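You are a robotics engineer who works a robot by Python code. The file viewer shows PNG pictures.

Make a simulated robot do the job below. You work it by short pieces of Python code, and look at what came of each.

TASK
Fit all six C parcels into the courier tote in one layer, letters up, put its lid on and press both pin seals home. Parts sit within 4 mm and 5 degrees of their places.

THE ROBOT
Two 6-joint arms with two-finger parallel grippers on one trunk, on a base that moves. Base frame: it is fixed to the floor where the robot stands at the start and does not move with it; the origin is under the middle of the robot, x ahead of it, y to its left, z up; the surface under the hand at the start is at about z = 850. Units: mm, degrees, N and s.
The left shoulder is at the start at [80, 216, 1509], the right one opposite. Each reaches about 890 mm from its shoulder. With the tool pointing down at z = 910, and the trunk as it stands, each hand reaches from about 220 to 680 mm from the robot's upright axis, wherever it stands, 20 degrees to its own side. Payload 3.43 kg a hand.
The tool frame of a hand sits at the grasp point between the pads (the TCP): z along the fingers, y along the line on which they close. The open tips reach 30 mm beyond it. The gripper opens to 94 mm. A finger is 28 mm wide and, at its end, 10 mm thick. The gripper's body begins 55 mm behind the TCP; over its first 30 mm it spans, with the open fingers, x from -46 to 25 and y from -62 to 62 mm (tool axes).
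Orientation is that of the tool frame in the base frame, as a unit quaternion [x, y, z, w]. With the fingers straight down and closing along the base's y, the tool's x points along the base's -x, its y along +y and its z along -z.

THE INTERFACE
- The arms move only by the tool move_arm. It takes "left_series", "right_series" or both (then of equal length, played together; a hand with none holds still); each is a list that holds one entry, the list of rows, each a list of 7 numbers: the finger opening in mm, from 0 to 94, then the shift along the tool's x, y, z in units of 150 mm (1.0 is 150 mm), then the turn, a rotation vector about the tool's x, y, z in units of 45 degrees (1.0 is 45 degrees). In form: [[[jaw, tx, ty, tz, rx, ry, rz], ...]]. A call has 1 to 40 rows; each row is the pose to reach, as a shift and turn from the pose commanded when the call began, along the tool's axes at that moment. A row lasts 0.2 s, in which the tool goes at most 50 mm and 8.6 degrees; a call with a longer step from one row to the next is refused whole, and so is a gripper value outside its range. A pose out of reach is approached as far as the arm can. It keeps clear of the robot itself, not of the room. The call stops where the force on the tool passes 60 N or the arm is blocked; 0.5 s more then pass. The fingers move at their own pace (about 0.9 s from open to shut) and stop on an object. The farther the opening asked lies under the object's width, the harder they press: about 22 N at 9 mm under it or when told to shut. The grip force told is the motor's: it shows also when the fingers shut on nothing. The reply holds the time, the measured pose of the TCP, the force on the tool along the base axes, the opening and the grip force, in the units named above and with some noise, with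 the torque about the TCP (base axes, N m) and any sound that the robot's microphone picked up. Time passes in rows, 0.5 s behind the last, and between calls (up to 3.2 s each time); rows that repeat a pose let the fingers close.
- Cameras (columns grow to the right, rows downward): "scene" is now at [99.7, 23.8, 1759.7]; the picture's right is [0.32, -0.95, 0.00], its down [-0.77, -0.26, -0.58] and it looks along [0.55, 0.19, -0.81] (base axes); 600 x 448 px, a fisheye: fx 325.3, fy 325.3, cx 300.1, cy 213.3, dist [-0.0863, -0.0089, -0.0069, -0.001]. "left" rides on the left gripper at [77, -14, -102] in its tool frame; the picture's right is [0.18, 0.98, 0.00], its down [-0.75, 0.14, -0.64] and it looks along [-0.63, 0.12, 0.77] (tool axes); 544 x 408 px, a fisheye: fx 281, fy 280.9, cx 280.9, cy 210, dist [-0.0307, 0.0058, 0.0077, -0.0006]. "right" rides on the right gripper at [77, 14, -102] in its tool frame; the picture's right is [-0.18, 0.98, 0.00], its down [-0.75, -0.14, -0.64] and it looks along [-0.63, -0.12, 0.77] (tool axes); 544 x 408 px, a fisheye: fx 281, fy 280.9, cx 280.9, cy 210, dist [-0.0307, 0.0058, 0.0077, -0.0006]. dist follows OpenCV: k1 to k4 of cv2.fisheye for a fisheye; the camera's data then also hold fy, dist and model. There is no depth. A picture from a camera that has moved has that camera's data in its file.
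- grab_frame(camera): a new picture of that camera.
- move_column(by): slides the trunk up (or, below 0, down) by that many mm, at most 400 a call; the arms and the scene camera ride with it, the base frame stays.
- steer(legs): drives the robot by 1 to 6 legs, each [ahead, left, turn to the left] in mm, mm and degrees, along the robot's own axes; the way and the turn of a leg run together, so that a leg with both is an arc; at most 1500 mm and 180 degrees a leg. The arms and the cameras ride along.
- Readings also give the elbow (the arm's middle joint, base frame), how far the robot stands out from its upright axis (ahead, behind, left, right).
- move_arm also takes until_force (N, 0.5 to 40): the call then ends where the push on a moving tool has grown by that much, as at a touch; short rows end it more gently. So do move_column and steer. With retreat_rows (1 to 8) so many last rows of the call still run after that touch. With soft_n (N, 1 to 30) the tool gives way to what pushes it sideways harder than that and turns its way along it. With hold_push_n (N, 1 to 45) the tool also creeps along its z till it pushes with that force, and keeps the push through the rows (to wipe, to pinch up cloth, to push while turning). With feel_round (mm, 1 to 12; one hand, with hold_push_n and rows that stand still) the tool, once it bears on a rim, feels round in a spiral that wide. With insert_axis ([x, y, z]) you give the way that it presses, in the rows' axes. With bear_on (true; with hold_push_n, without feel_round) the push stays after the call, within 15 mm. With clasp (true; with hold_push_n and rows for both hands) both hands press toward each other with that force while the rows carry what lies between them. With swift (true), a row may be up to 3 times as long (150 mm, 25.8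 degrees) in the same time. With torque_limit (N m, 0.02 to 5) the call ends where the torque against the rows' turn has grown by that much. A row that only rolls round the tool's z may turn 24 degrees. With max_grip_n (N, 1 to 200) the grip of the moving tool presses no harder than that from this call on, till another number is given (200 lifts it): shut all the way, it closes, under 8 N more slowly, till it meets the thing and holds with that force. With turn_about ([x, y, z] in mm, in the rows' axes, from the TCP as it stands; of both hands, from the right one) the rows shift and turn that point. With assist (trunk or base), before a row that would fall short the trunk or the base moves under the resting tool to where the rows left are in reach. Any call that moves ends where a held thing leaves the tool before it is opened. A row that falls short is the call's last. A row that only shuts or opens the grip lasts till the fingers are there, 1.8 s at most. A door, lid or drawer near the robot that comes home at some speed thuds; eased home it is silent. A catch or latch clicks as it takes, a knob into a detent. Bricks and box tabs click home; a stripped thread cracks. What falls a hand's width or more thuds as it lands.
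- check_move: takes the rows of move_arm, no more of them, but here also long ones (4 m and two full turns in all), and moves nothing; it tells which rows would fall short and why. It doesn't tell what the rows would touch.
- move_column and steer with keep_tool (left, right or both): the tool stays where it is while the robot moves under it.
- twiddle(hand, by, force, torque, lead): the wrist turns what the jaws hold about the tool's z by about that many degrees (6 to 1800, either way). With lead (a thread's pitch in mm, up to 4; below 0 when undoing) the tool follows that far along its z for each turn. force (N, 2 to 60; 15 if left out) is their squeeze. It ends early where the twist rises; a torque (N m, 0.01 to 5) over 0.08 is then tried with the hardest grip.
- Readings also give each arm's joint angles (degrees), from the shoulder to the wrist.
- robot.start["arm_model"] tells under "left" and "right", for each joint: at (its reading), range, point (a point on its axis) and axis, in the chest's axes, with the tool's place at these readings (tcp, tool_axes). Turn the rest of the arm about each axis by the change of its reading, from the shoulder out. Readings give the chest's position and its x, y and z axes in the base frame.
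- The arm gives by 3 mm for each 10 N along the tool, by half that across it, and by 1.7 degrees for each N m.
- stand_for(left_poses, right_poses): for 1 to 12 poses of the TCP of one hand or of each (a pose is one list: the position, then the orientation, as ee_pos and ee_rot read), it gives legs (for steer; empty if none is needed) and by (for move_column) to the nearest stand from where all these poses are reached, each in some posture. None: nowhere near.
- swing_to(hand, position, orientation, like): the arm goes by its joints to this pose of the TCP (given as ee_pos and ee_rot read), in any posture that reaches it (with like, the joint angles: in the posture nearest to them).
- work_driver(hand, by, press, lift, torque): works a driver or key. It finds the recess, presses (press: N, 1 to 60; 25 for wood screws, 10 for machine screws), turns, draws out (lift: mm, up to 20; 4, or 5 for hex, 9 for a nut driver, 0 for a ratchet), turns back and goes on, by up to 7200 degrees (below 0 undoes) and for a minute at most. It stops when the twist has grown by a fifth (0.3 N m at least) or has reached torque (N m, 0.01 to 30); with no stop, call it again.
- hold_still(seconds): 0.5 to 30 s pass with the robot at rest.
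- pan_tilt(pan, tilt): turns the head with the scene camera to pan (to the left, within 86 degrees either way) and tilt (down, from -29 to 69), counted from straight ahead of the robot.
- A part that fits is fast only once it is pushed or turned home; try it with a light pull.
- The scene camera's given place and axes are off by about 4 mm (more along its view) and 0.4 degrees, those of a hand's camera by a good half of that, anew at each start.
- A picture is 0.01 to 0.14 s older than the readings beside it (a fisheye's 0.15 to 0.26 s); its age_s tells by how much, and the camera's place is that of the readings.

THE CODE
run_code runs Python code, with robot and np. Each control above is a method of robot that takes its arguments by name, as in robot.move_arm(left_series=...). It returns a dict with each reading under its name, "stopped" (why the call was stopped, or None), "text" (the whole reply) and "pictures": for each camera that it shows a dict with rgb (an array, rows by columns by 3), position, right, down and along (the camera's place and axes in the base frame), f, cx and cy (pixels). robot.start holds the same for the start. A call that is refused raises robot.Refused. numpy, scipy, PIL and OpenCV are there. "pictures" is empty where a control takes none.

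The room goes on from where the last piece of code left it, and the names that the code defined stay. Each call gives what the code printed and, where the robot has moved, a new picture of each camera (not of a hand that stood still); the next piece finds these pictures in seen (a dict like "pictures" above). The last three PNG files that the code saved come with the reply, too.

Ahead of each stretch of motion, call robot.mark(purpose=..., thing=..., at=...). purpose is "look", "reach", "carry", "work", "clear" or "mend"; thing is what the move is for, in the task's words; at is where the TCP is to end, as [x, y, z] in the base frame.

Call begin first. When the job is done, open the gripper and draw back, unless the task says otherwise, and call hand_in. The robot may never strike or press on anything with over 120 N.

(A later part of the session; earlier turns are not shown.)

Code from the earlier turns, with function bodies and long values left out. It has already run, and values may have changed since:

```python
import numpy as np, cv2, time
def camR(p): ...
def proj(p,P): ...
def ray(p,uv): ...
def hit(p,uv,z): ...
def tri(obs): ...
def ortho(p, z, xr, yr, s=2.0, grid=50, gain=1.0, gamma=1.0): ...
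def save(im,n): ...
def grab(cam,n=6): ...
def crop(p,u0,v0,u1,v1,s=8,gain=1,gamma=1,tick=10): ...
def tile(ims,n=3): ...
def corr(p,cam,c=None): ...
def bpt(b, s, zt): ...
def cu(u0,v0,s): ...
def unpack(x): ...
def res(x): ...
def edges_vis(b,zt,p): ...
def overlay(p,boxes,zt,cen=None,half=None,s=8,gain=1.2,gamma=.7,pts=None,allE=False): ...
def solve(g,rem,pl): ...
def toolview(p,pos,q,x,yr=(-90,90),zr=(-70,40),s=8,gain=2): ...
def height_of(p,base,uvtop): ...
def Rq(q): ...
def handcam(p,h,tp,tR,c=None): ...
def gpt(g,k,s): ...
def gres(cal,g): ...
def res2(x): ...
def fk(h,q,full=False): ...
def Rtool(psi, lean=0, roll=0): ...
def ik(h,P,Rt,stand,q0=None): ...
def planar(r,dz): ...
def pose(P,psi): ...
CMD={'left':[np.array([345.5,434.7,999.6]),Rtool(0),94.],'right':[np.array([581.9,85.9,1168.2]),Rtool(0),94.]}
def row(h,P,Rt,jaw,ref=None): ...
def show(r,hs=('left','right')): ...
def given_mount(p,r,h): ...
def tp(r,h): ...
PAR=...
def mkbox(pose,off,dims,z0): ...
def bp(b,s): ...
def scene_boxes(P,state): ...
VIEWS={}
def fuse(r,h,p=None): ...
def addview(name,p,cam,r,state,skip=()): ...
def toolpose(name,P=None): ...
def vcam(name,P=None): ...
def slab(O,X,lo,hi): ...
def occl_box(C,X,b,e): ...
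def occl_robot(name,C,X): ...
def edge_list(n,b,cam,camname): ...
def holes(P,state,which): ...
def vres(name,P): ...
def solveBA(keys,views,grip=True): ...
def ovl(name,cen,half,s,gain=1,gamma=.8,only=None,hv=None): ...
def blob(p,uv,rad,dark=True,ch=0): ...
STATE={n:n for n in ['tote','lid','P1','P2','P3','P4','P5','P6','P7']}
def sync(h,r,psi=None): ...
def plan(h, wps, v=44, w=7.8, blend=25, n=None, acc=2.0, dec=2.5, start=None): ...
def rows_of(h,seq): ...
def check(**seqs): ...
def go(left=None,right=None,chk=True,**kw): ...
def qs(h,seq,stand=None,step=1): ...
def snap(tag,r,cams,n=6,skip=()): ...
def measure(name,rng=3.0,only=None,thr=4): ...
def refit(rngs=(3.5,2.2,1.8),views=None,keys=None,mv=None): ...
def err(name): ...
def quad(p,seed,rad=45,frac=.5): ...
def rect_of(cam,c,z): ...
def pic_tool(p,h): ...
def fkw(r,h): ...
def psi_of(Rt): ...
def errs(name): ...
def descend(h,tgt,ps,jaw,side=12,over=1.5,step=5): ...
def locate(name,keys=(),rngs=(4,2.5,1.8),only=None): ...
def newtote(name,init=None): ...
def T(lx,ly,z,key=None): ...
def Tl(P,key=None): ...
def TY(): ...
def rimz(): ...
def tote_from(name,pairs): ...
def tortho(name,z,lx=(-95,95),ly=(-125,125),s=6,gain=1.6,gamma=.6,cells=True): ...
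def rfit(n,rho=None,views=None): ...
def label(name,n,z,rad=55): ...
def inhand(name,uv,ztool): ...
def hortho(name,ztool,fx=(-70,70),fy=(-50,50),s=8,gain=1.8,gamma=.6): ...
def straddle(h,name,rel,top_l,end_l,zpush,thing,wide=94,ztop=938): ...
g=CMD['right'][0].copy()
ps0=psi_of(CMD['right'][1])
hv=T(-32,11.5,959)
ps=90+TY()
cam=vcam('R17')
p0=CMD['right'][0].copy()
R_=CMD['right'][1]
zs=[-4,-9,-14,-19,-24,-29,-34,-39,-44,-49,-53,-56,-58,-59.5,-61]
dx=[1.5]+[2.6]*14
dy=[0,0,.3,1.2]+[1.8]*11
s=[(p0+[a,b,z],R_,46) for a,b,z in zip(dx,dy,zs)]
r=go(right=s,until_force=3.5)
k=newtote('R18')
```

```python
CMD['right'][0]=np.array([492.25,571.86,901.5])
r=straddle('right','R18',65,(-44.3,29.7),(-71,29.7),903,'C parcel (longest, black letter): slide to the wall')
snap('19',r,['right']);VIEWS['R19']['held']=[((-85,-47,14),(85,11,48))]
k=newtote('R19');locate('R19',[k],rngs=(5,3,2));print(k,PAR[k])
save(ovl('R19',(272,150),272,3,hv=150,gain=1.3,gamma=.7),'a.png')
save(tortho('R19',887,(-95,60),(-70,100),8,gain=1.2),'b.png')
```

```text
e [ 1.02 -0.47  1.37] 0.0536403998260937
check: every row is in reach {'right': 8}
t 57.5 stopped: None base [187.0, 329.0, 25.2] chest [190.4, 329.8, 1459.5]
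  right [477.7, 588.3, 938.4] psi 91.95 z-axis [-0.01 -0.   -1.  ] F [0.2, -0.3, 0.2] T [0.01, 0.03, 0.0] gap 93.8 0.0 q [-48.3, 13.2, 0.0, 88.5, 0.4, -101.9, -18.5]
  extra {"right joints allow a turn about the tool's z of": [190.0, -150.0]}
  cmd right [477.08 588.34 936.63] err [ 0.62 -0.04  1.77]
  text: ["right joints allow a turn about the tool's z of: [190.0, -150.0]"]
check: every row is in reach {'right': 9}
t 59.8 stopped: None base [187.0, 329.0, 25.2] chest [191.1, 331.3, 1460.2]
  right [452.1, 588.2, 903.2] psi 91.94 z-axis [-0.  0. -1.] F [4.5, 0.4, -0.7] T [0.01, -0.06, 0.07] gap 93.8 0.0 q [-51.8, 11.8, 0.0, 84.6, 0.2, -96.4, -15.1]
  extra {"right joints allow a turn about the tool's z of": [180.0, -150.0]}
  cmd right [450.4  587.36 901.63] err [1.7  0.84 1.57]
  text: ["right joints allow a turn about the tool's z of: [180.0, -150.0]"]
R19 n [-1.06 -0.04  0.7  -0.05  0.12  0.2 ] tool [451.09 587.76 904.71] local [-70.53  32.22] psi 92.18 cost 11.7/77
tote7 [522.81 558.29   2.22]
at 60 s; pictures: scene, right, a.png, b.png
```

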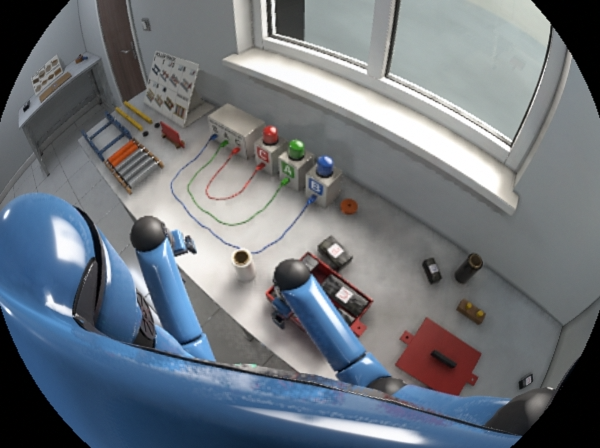

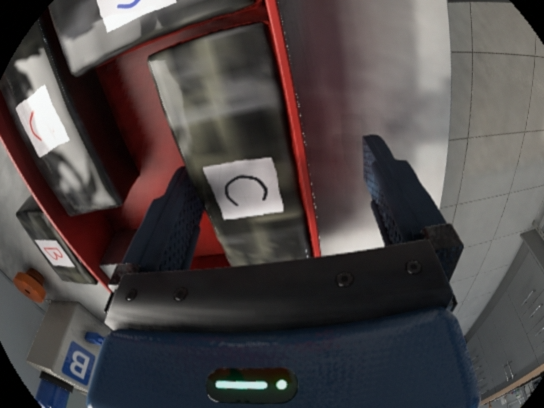

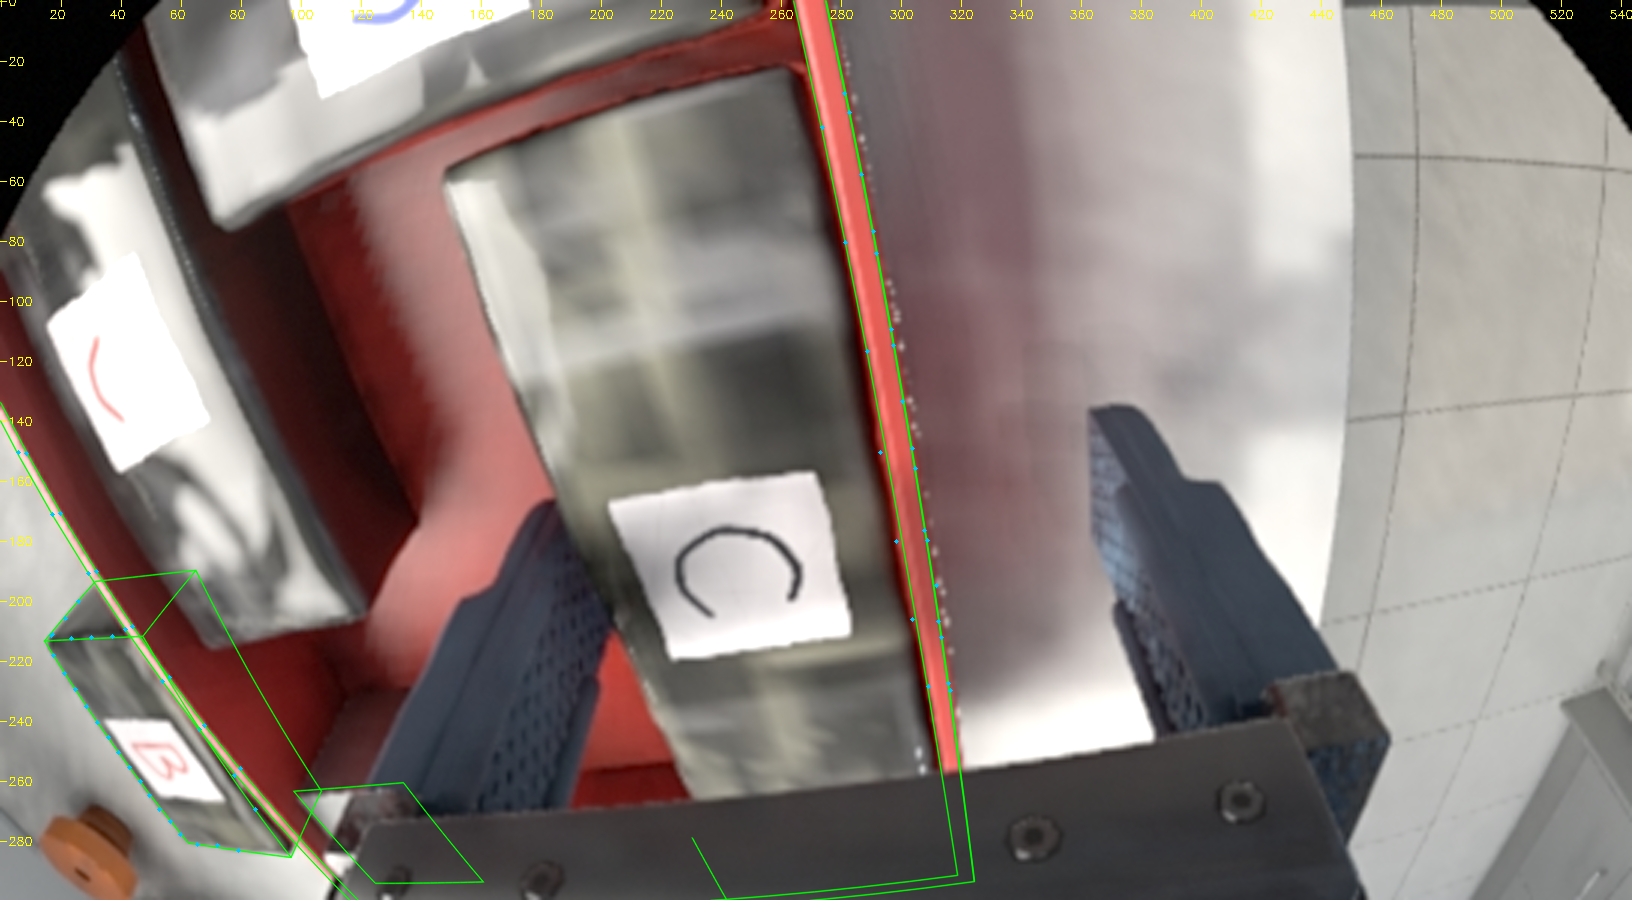

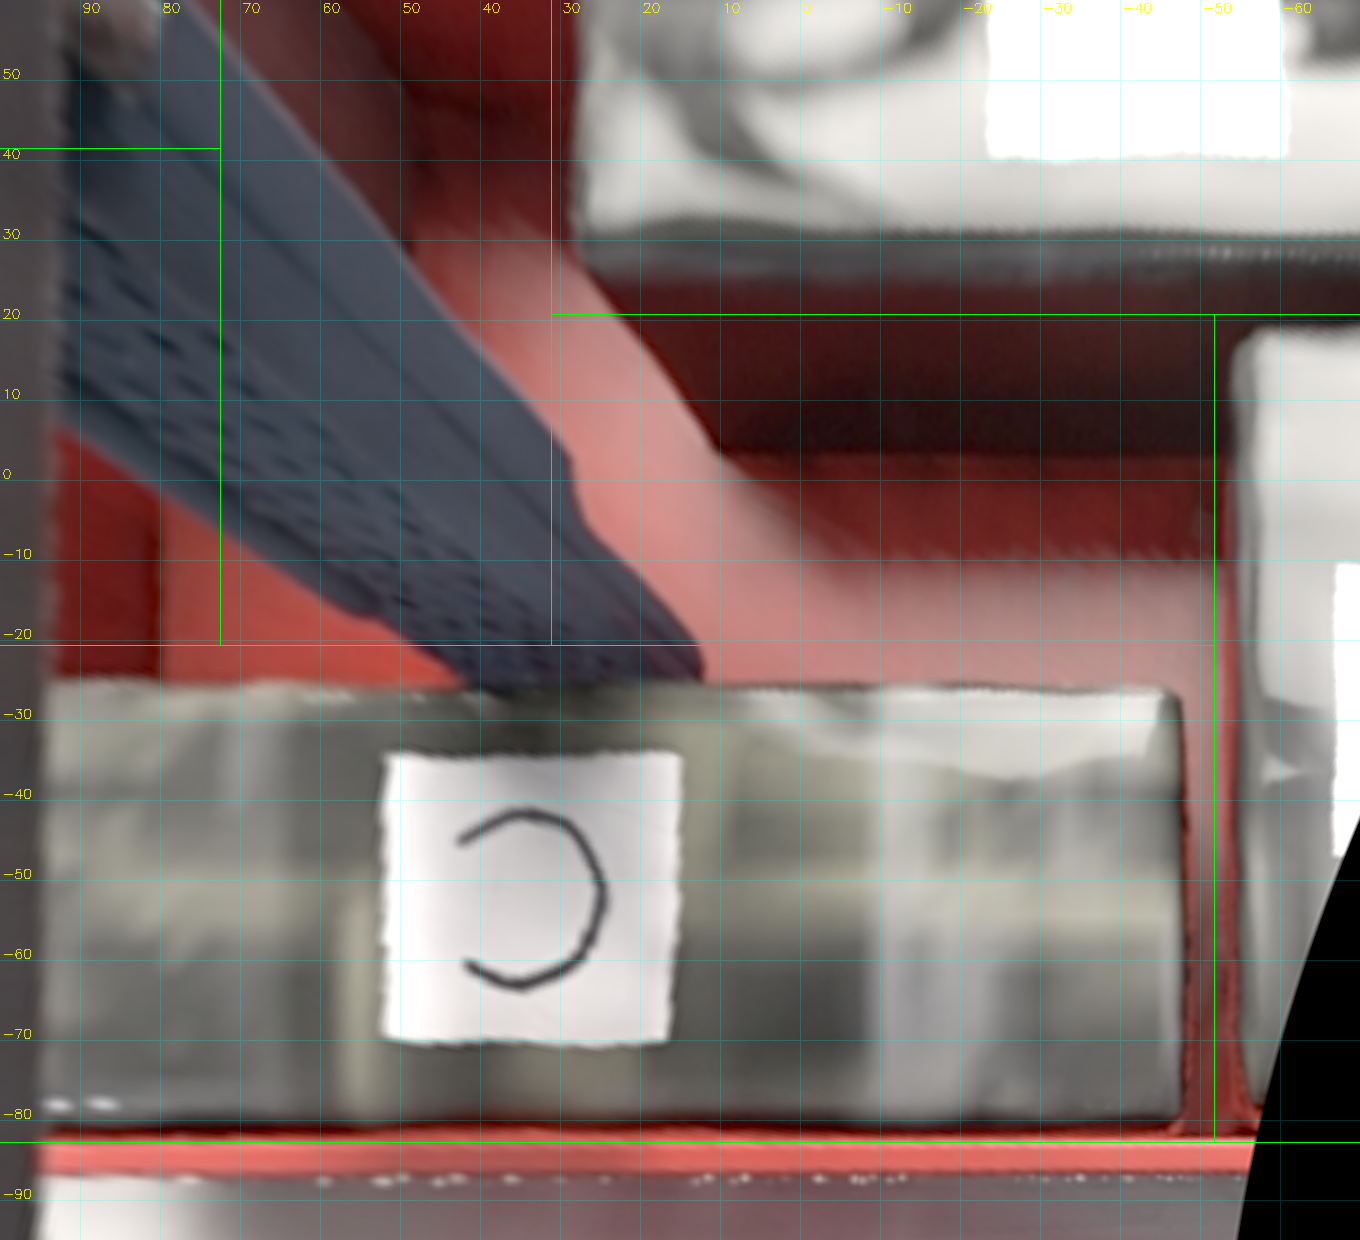

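```python
p0=CMD['right'][0].copy();ps0=psi_of(CMD['right'][1]);ps=-38.3;g=np.array([732.3,-191.6,895.5])
s=plan('right',[(p0+[3,0,7],ps0,94,3),(p0+[4,0,56],ps0-3,94,16),((650,250,968),35,64,150),(g+[0,0,45],ps,64,28),(g,ps,64)],v=44,acc=3,dec=5)
s=[(a,b,94 if i<5 else j) for i,(a,b,j) in enumerate(s)]
qs('right',s);print([(np.round(q[0]),q[2]) for q in s[:6]+s[-6:]])
robot.mark(purpose='reach',thing='C parcel (smallest, red letter)',at=g.tolist())
r=go(right=s)
snap('20',r,['right']);P=toolpose('R20')[0]
save(hortho('R20',P[2]-877,(-60,60)),'a.png')
```

```text
right q min [ -52.   -9.   57.   -0. -110.  -22.    0.] max [ 69.  29. 119.   0. -86.  -5.   0.]
[(array([453., 587., 908.]), 94), (array([454., 587., 930.]), 94), (array([460., 578., 957.]), 94), (array([480., 543., 959.]), 94), (array([502., 506., 960.]), 94), (array([523., 469., 961.]), 64), (array([ 722., -134.,  944.]), 64), (array([ 728., -170.,  942.]), 64), (array([ 731., -186.,  933.]), 64), (array([ 732., -192.,  913.]), 64), (array([ 732., -192.,  900.]), 64), (array([ 732., -192.,  896.]), 64)]
check: every row is in reach {'right': 26}
t 65.4 stopped: None base [187.0, 329.0, 25.2] chest [190.0, 331.3, 1459.0]
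  right [729.5, -191.7, 896.4] psi -38.17 z-axis [-0.01  0.   -1.  ] F [0.5, 0.2, -0.2] T [0.03, 0.0, -0.02] gap 63.7 0.0 q [68.8, 28.9, 0.0, 56.9, -0.1, -86.1, -5.6]
  extra {"right joints allow a turn about the tool's z of": [170.0, -160.0]}
  cmd right [ 732.3 -191.6  895.5] err [-2.8 -0.1  0.9]
  text: ["right joints allow a turn about the tool's z of: [170.0, -160.0]"]
at 65 s; pictures: scene, right, a.png
```

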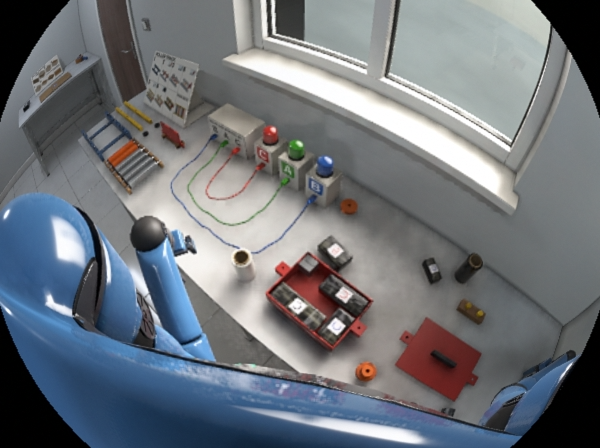

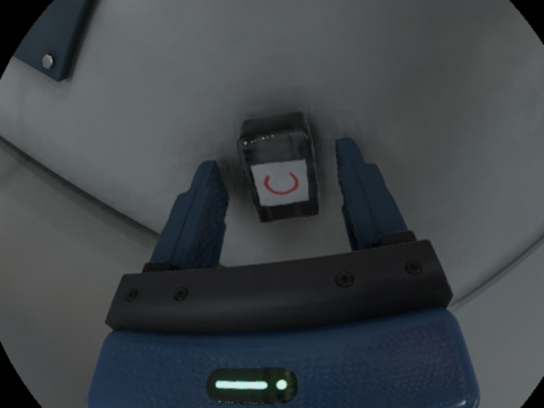

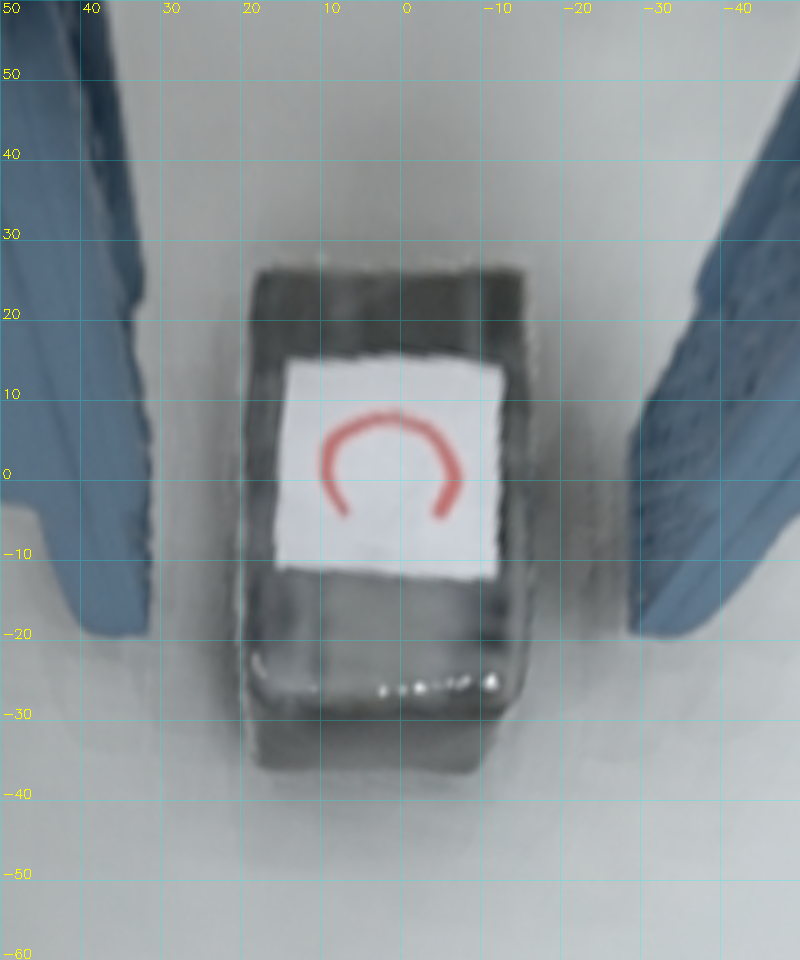

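```python
g=CMD['right'][0].copy();R_=CMD['right'][1]
r=go(right=[(g,R_,25)],chk=False)
STATE.pop('P2');VIEWS['R20']['state'].pop('P2');snap('21',r,['right']);P=toolpose('R21')[0];zt_=P[2]-850.5;print(zt_)
save(tile([hortho('R21',zt_-26.5,(-50,50),(-35,35),10),hortho('R21',zt_,(-50,50),(-35,35),10)],2),'a.png')
assert 33<r['right_finger_gap']<43
hv=T(9.5,71,956);ps=TY()
s=plan('right',[(g+[-4,12,62],-37,25,40),((660,280,972),-15,25,150),(hv+[0,0,18],ps,25,16),(hv,ps,25)],v=45,dec=4.5)
qs('right',s)
robot.mark(purpose='carry',thing='C parcel (smallest, red letter)',at=hv.tolist())
r=go(right=s)
snap('22',r,['right']);VIEWS['R22']['held']=[((-31,-20,18),(31,20,47))]
k=newtote('R22');locate('R22',[k],rngs=(6,4,2.5,1.8));print(k,PAR[k])
save(ovl('R22',(272,150),272,3,hv=150,gain=1.3,gamma=.7),'b.png')
save(tortho('R22',888,(-60,95),(-20,125),8,gain=1.2),'c.png')
```

```text
t 66.2 stopped: None base [187.0, 329.0, 25.2] chest [190.1, 331.3, 1459.0]
  right [729.6, -191.6, 896.1] psi -38.17 z-axis [-0.01  0.   -1.  ] F [-0.3, -0.6, -0.7] T [-0.01, -0.04, -0.01] gap 38.1 21.8 q [68.8, 28.9, 0.0, 56.9, -0.1, -86.1, -5.6]
  extra {'left_mean force': [-0.05, -0.18, 0.53], 'right_mean force': [-0.15, -0.19, -0.06], "right joints allow a turn about the tool's z of": [170.0, -160.0]}
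  cmd right [ 732.3 -191.6  895.5] err [-2.7  0.   0.6]
  text: ['left_mean force: [-0.05, -0.18, 0.53]', 'right_mean force: [-0.15, -0.19, -0.06]', "right joints allow a turn about the tool's z of: [170.0, -160.0]"]
44.74656869698947
right q min [ -44.   -5.   60.   -0. -111.   -5.    0.] max [ 68.  28. 116.   0. -88.  67.   0.]
check: every row is in reach {'right': 23}
t 71.2 stopped: None base [187.0, 329.0, 25.2] chest [190.1, 331.6, 1459.0]
  right [529.3, 628.4, 958.0] psi 2.18 z-axis [-0.  0. -1.] F [0.5, 0.2, -0.2] T [0.0, 0.03, -0.02] gap 38.1 22.4 q [-44.1, 22.3, 0.0, 78.8, 0.2, -101.0, 67.0]
  extra {"right joints allow a turn about the tool's z of": [100.0, -240.0]}
  cmd right [529.56 629.6  956.  ] err [-0.26 -1.2   2.  ]
  text: ["right joints allow a turn about the tool's z of: [100.0, -240.0]"]
R22 n [-3.73  2.22  0.94 -0.16  0.25  0.33] tool [526.26 631.06 958.99] local [ 8.46 70.14] psi 2.54 cost 32.2/177
tote8 [520.94 560.61   2.56]
at 71 s; pictures: scene, right, a.png, b.png, c.png
```

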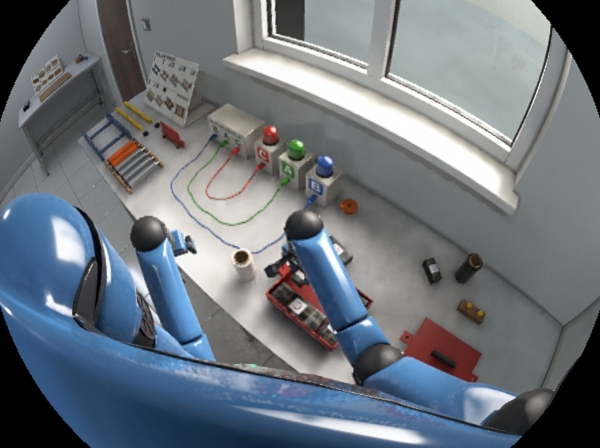

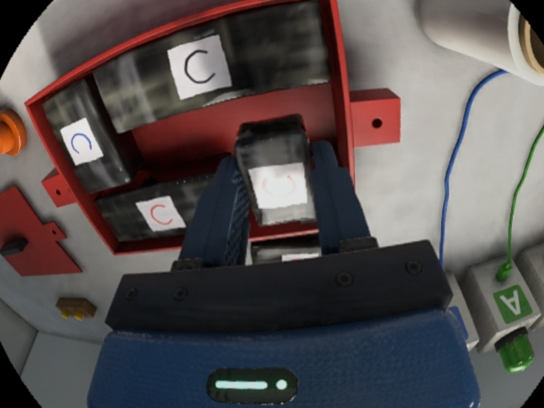

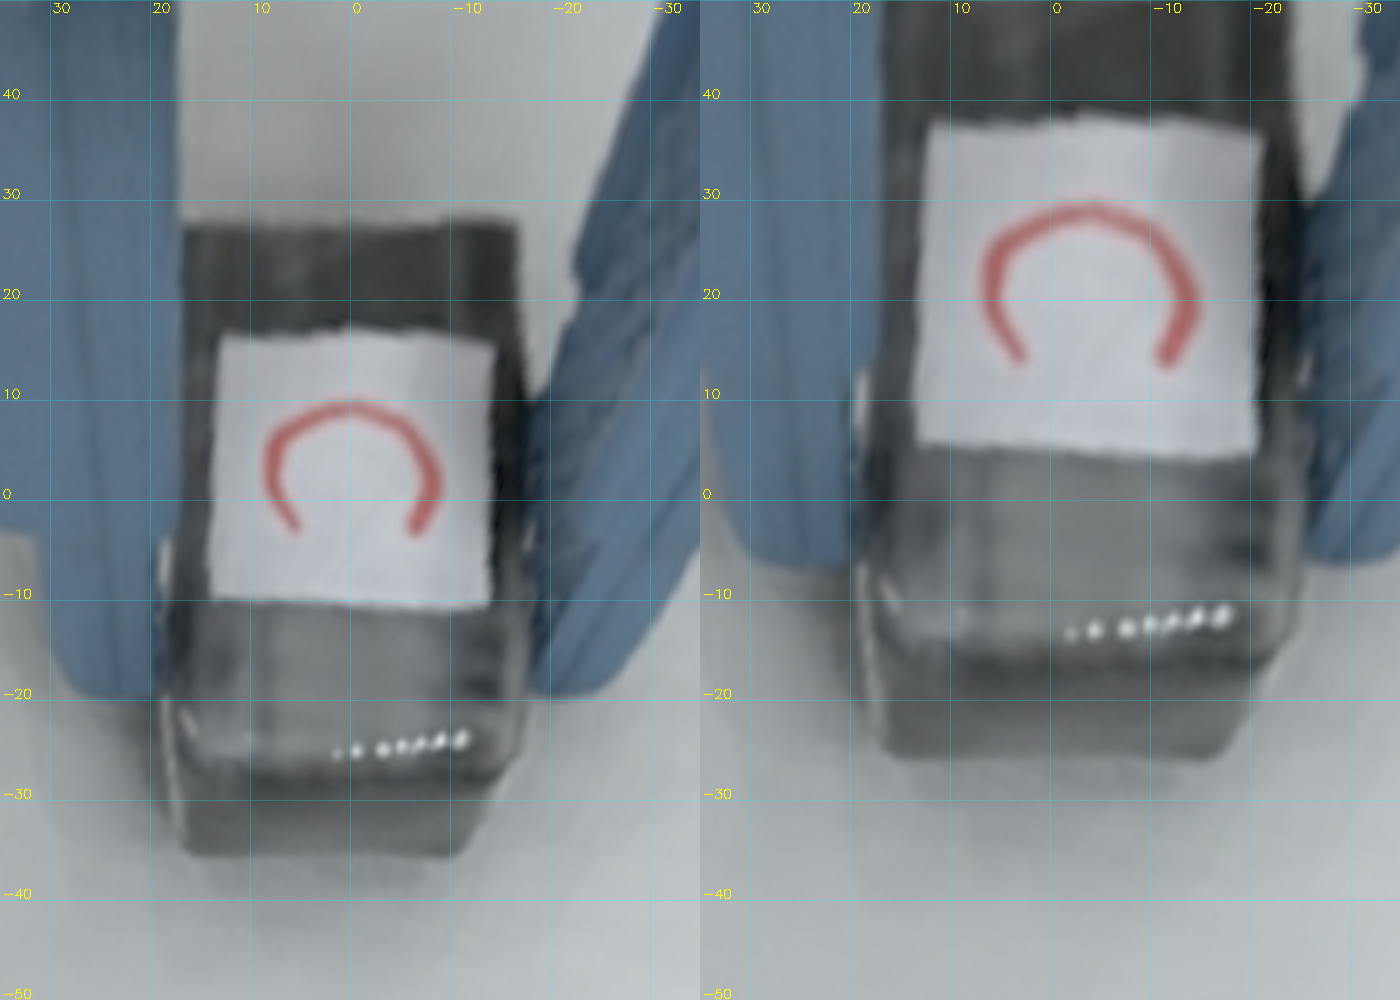

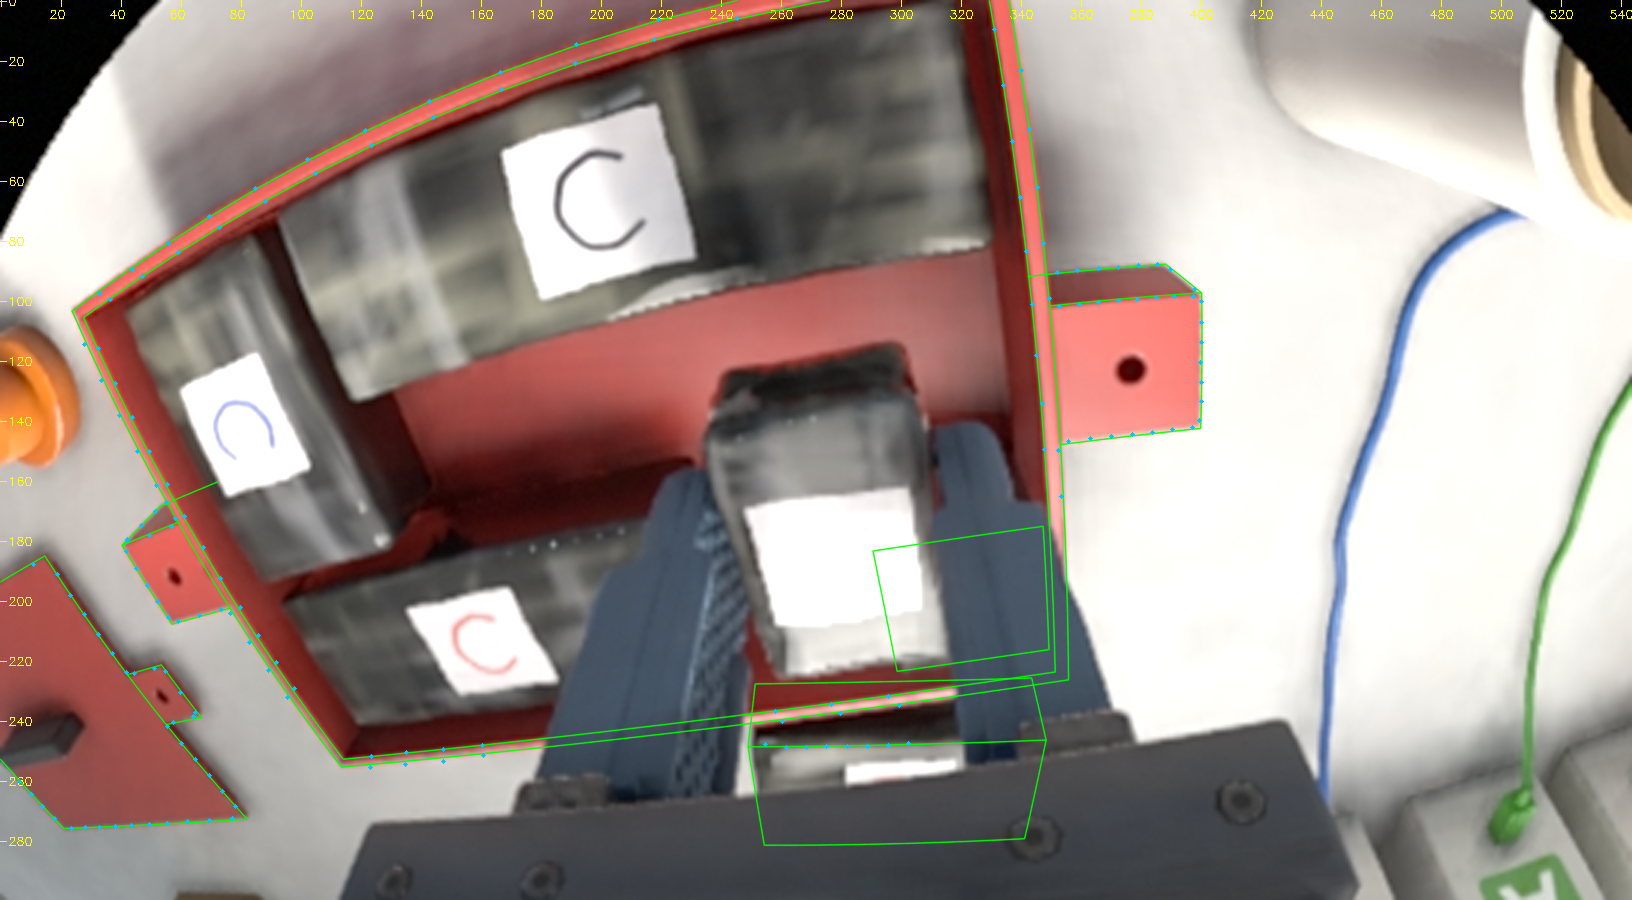

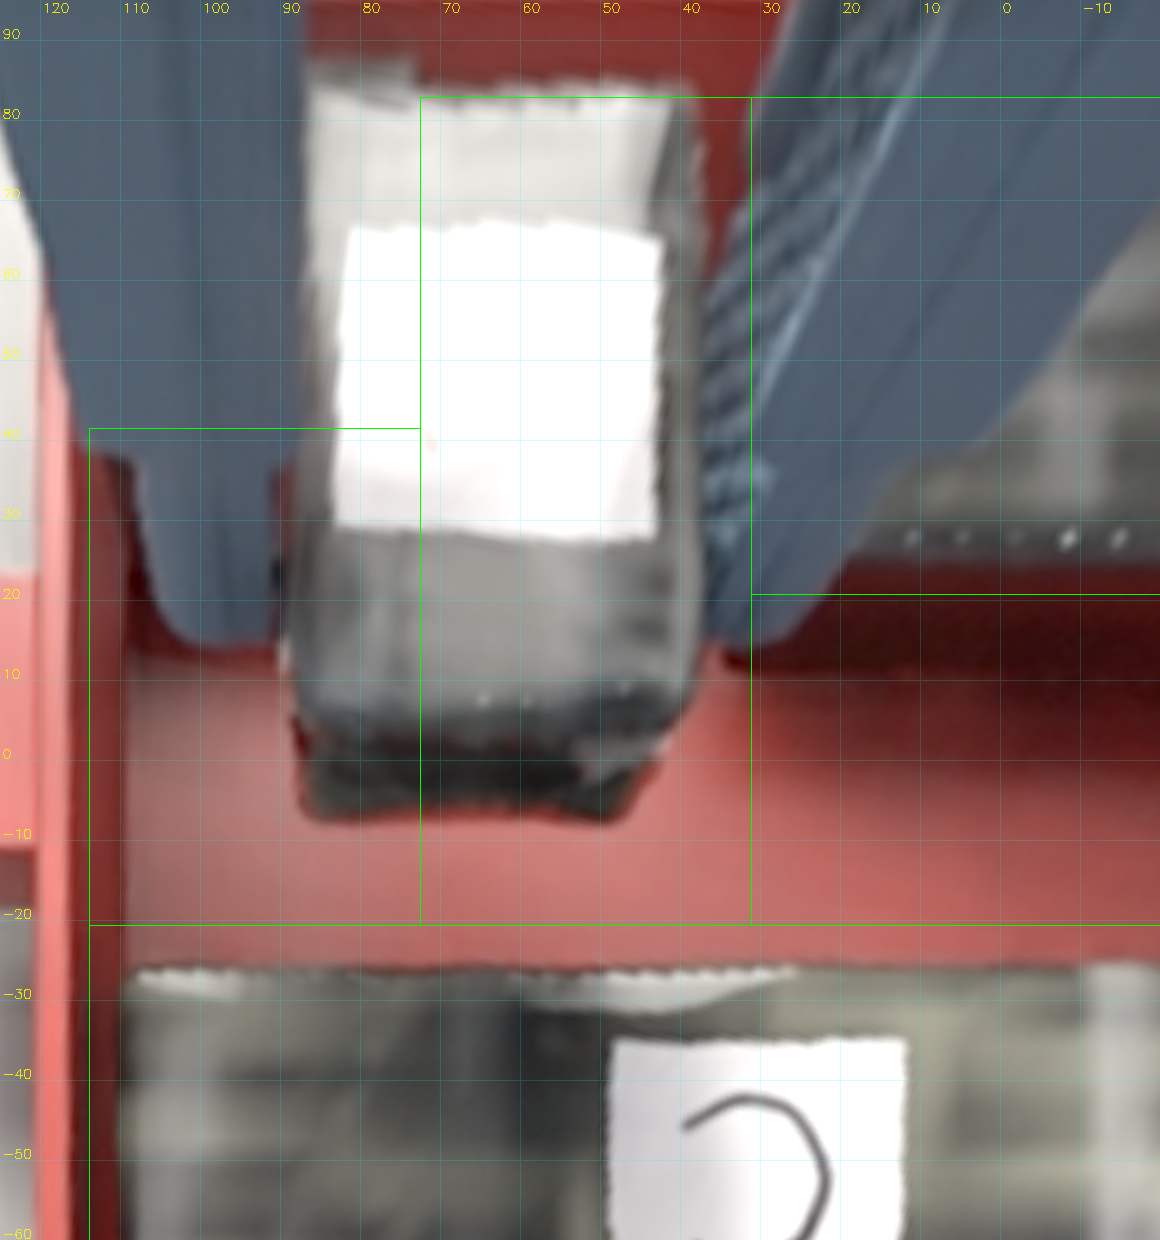

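```python
p0=CMD['right'][0].copy();R_=CMD['right'][1]
zs=[-4,-9,-14,-19,-24,-29,-34,-39,-44,-49,-52.5,-55.5,-57.5,-59,-60.5]
s=[(p0+[-.3,0,z],R_,25) for z in zs]
robot.mark(purpose='carry',thing='C parcel (smallest, red letter)',at=s[-1][0].tolist())
r=go(right=s,until_force=3)
if r['stopped']: CMD['right'][0][:2]=s[-1][0][:2];CMD['right'][0][2]-=1.5
snap('23',r,['right']);VIEWS['R23']['held']=[((-31,-20,18),(31,20,47))]
locate('R23')
save(ovl('R23',(272,150),272,3,hv=150,gain=1.5,gamma=.7),'b.png')
```

```text
check: every row is in reach {'right': 15}
t 74.7 stopped: stopped in row 15 (right hand): the force on the tool changed by as much as was asked; the commanded pose now lies on the row's line, as far along as the tool got base [187.0, 329.0, 25.2] chest [190.0, 331.6, 1459.0]
  right [528.1, 627.5, 900.4] psi 2.18 z-axis [-0.  0. -1.] F [0.0, -1.0, 0.7] T [-0.07, 0.03, 0.01] gap 38.1 21.9 q [-44.2, 22.5, 0.0, 68.2, 0.2, -90.7, 67.0]
  extra {"right joints allow a turn about the tool's z of": [100.0, -240.0], 'stopped in row 15 (right hand)': "the force on the tool changed by as much as was asked; the commanded pose now lies on the row's line, as far along as the tool got"}
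  cmd right [528.1 627.5 900.4] err [0. 0. 0.]
  text: ["right joints allow a turn about the tool's z of: [100.0, -240.0]", "stopped in row 15 (right hand): the force on the tool changed by as much as was asked; the commanded pose now lies on the row's line, as far along as the tool got"]
R23 n [ 0.63  0.02 -2.65 -0.26 -0.53 -0.42] tool [528.8  627.99 898.4 ] local [10.86 66.96] psi 1.74 cost 22.9/57
at 75 s; pictures: scene, right, b.png
```

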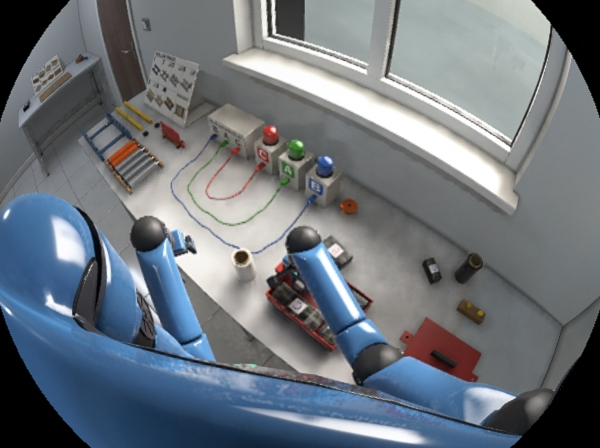

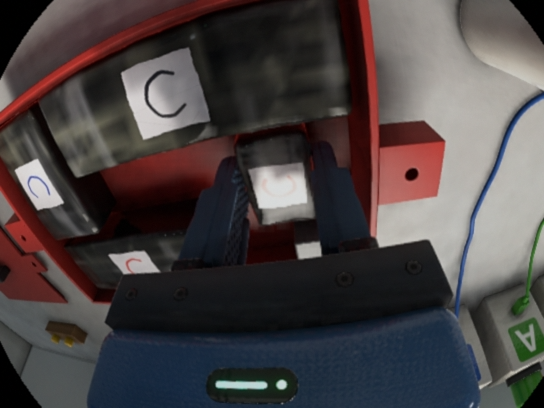

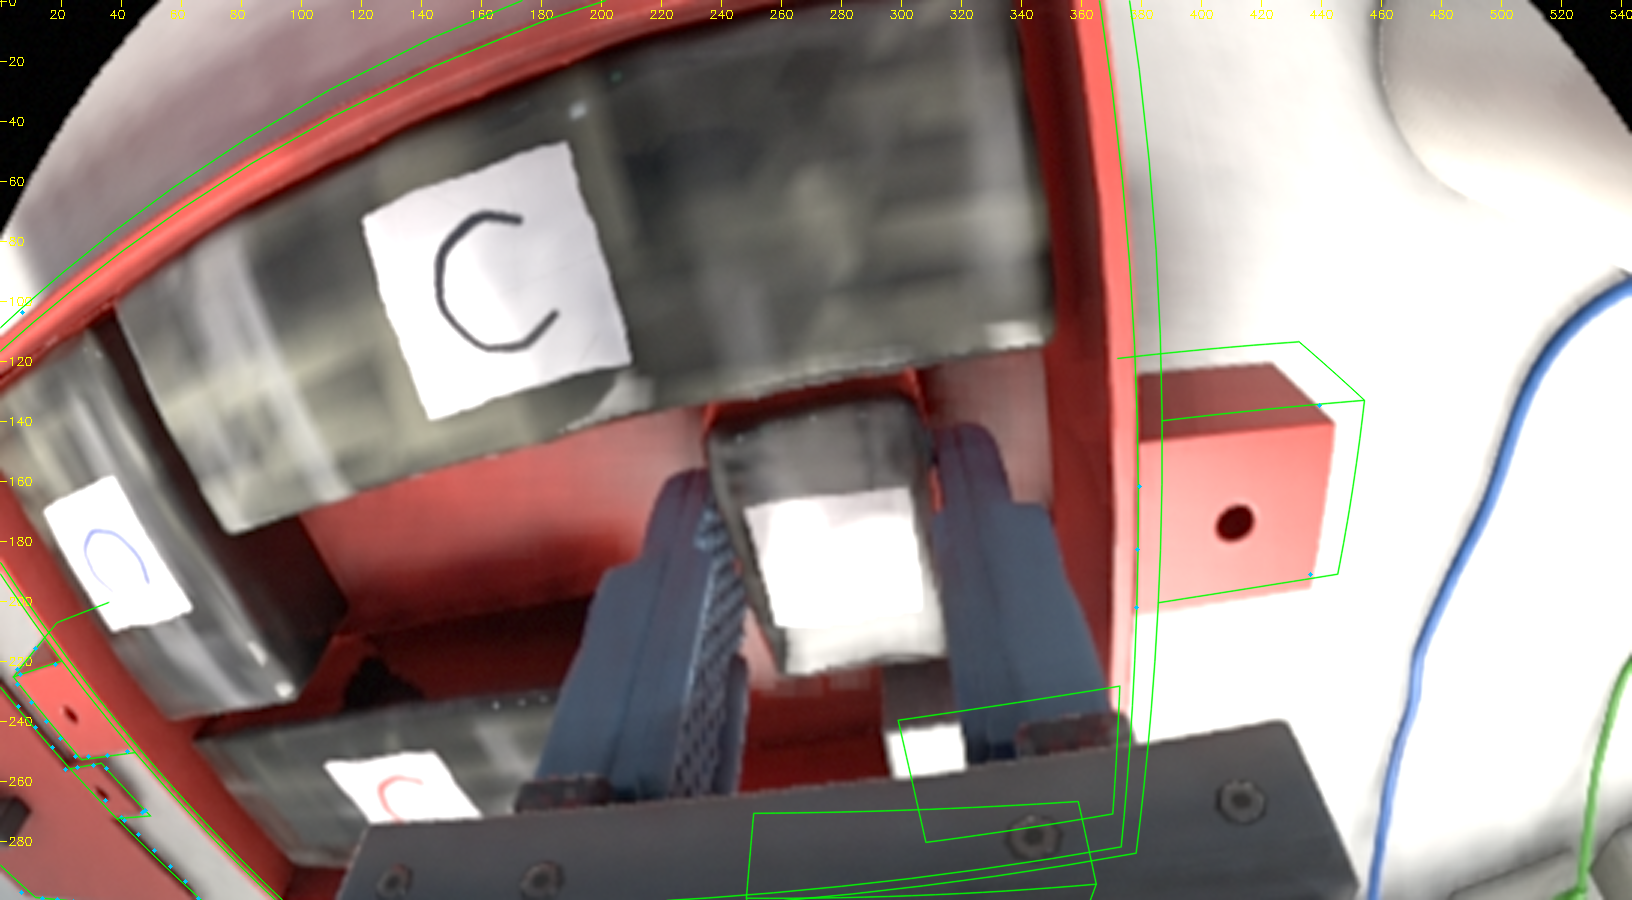

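```python
def autoholes(name,which=('tL','tR'),win=16):
    v=VIEWS[name];cam=vcam(name);v['pts']=[];img=cv2.GaussianBlur(v['p']['rgb'][...,0].astype(np.float32),(0,0),1.2)
    for w in which:
        X=holes(PAR,v['state'],w);uv=proj(cam,X);d=np.linalg.norm(X-cam['position']);rad=3.2*281/d
        if not(8<uv[0]<536 and 8<uv[1]<400) or occl_robot(name,cam['position'],X[None])[0] or np.hypot(uv[0]-281,uv[1]-210)>292: continue
        dog=cv2.GaussianBlur(img,(0,0),rad*1.5)-cv2.GaussianBlur(img,(0,0),rad*.5);wn=int(min(win,rad*2.6));u0,v0=max(int(uv[0])-wn,0),max(int(uv[1])-wn,0)
        a=dog[v0:int(uv[1])+wn,u0:int(uv[0])+wn];j=np.unravel_index(a.argmax(),a.shape)
        try: q=blob(v['p'],(u0+j[1],v0+j[0]),rad*1.5+2)
        except Exception: continue
        v['pts'].append((w,q));print('hole',w,q.round(1),'pred',uv.round(1))
def relocate(name,keys=(),rngs=(3.5,2.2,1.8),which=('tL','tR'),n0=None,only=None):
    v=VIEWS[name];v['obs']={};PAR['n_'+name][:]=0 if n0 is None else n0;autoholes(name,which);locate(name,keys,rngs,only)
relocate('R23',n0=PAR['n_R22'],only=['tote','cav','lugL','lugR','blk'])
save(ovl('R23',(272,150),272,3,hv=150,gain=1.5,gamma=.7),'b.png')
save(tortho('R23',882,(-60,70),(-20,125),8,gain=1.2),'c.png')
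```

```text
hole tL [411.3 174. ] pred [411.8 173. ]
hole tR [ 16.1 245.9] pred [ 25.4 236.4]
R23 n [-3.18  3.41 -2.81  1.69 -0.64  0.14] tool [524.99 631.38 898.24] local [ 7.21 70.51] psi 2.29 cost 40.9/91
at 75 s; pictures: b.png, c.png
```

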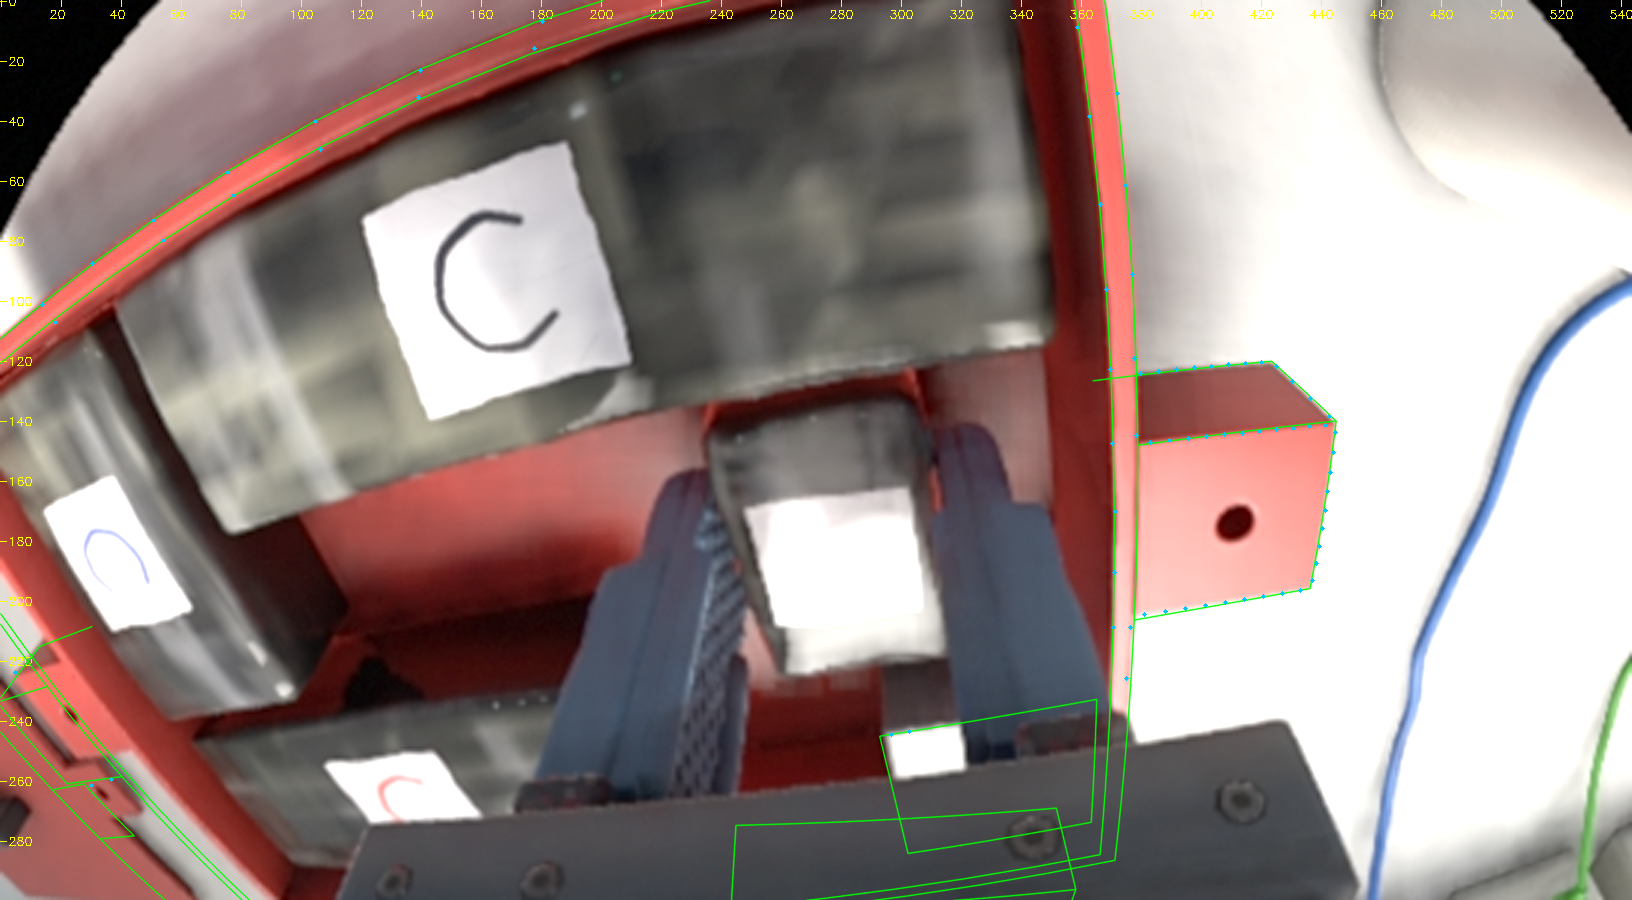

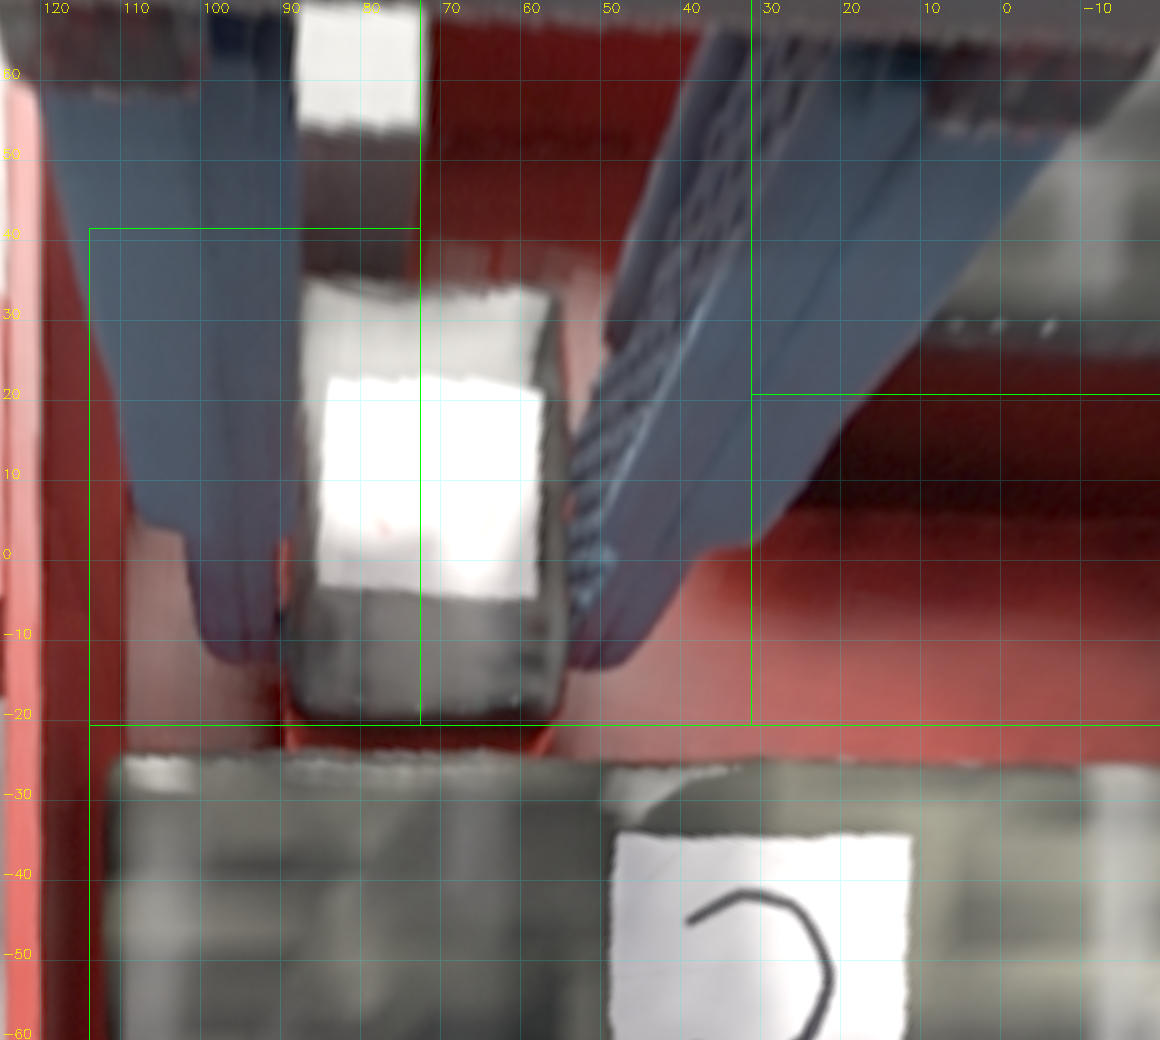

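```python
relocate('R23',n0=PAR['n_R22'],which=('tL',),only=['tote','cav','lugL','lugR','blk'])
CMD['right'][0]=np.array([529.26,629.6,898.9]);e,ey=errs('R23');print(e,ey)
p0=CMD['right'][0]-[0,0,.5];R_=CMD['right'][1]
a=T(6.5,14.5,919)-e;b=T(6.5,14.5,899)-e;c=T(6.5,43,899)-e
s=[(p0,R_,25),(p0,R_,44)]+plan('right',[(np.r_[p0[:2],a[2]],R_,44,4),(a,R_,44,4)],v=14,acc=1.5,dec=1.5,start=[p0,R_,44])
s+=plan('right',[(b,R_,44,4),(c,R_,44)],v=10,acc=1.2,dec=3,start=[a,R_,44])
print([np.round(np.r_[Tl(q[0]+e),(q[0]+e)[2]],1) for q in s])
robot.mark(purpose='work',thing='C parcel (smallest, red letter): slide to the wall',at=c.tolist())
r=go(right=s)
snap('24',r,['right']);VIEWS['R24']['held']=[((-33,33,18),(28,72,47))]
relocate('R24',n0=PAR['n_R23'],only=['tote','cav','lugL','lugR','blk'])
save(ovl('R24',(272,150),272,3,hv=150,gain=1.5,gamma=.7),'b.png')
save(tortho('R24',882,(-60,70),(-20,125),8,gain=1.2),'c.png')
```

```text
hole tL [411.3 174. ] pred [411.8 173. ]
R23 n [-3.1   3.29 -0.61  0.03 -0.87  0.37] tool [525.08 631.25 900.44] local [ 7.29 70.39] psi 2.53 cost 20.4/101
[-4.18  1.65  1.54] 0.31090691356103095
[array([  7.3,  70.4, 899.9]), array([  7.3,  70.4, 899.9]), array([  7.3,  70.4, 904.4]), array([  7.3,  70.2, 916.6]), array([  7.1,  57.9, 919. ]), array([  6.9,  44.5, 919. ]), array([  6.7,  31.2, 919. ]), array([  6.6,  19. , 919. ]), array([  6.5,  14.5, 919. ]), array([  6.5,  14.5, 915. ]), array([  6.5,  14.5, 905.6]), array([  6.5,  19. , 899. ]), array([  6.5,  28.6, 899. ]), array([  6.5,  36.6, 899. ]), array([  6.5,  41.4, 899. ]), array([  6.5,  43. , 899. ])]
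check: every row is in reach {'right': 16}
t 78.8 stopped: None base [187.0, 329.0, 25.2] chest [190.2, 330.8, 1459.1]
  right [530.0, 602.2, 900.9] psi 2.06 z-axis [-0.  0. -1.] F [1.7, -2.3, 1.4] T [-0.05, -0.03, -0.04] gap 43.6 0.0 q [-42.8, 18.1, 0.0, 74.9, 0.2, -92.9, 65.7]
  extra {"right joints allow a turn about the tool's z of": [100.0, -230.0]}
  cmd right [529.7  602.21 897.46] err [ 0.3  -0.01  3.44]
  text: ["right joints allow a turn about the tool's z of: [100.0, -230.0]"]
hole tL [460.4 166.5] pred [458.6 166.6]
hole tR [ 38.5 234. ] pred [ 36.9 234.2]
R24 n [-3.36  1.97 -0.15 -0.06 -0.28  0.4 ] tool [527.16 603.62 900.35] local [ 8.14 42.68] psi 2.51 cost 33.4/121
at 79 s; pictures: scene, right, b.png, c.png
```

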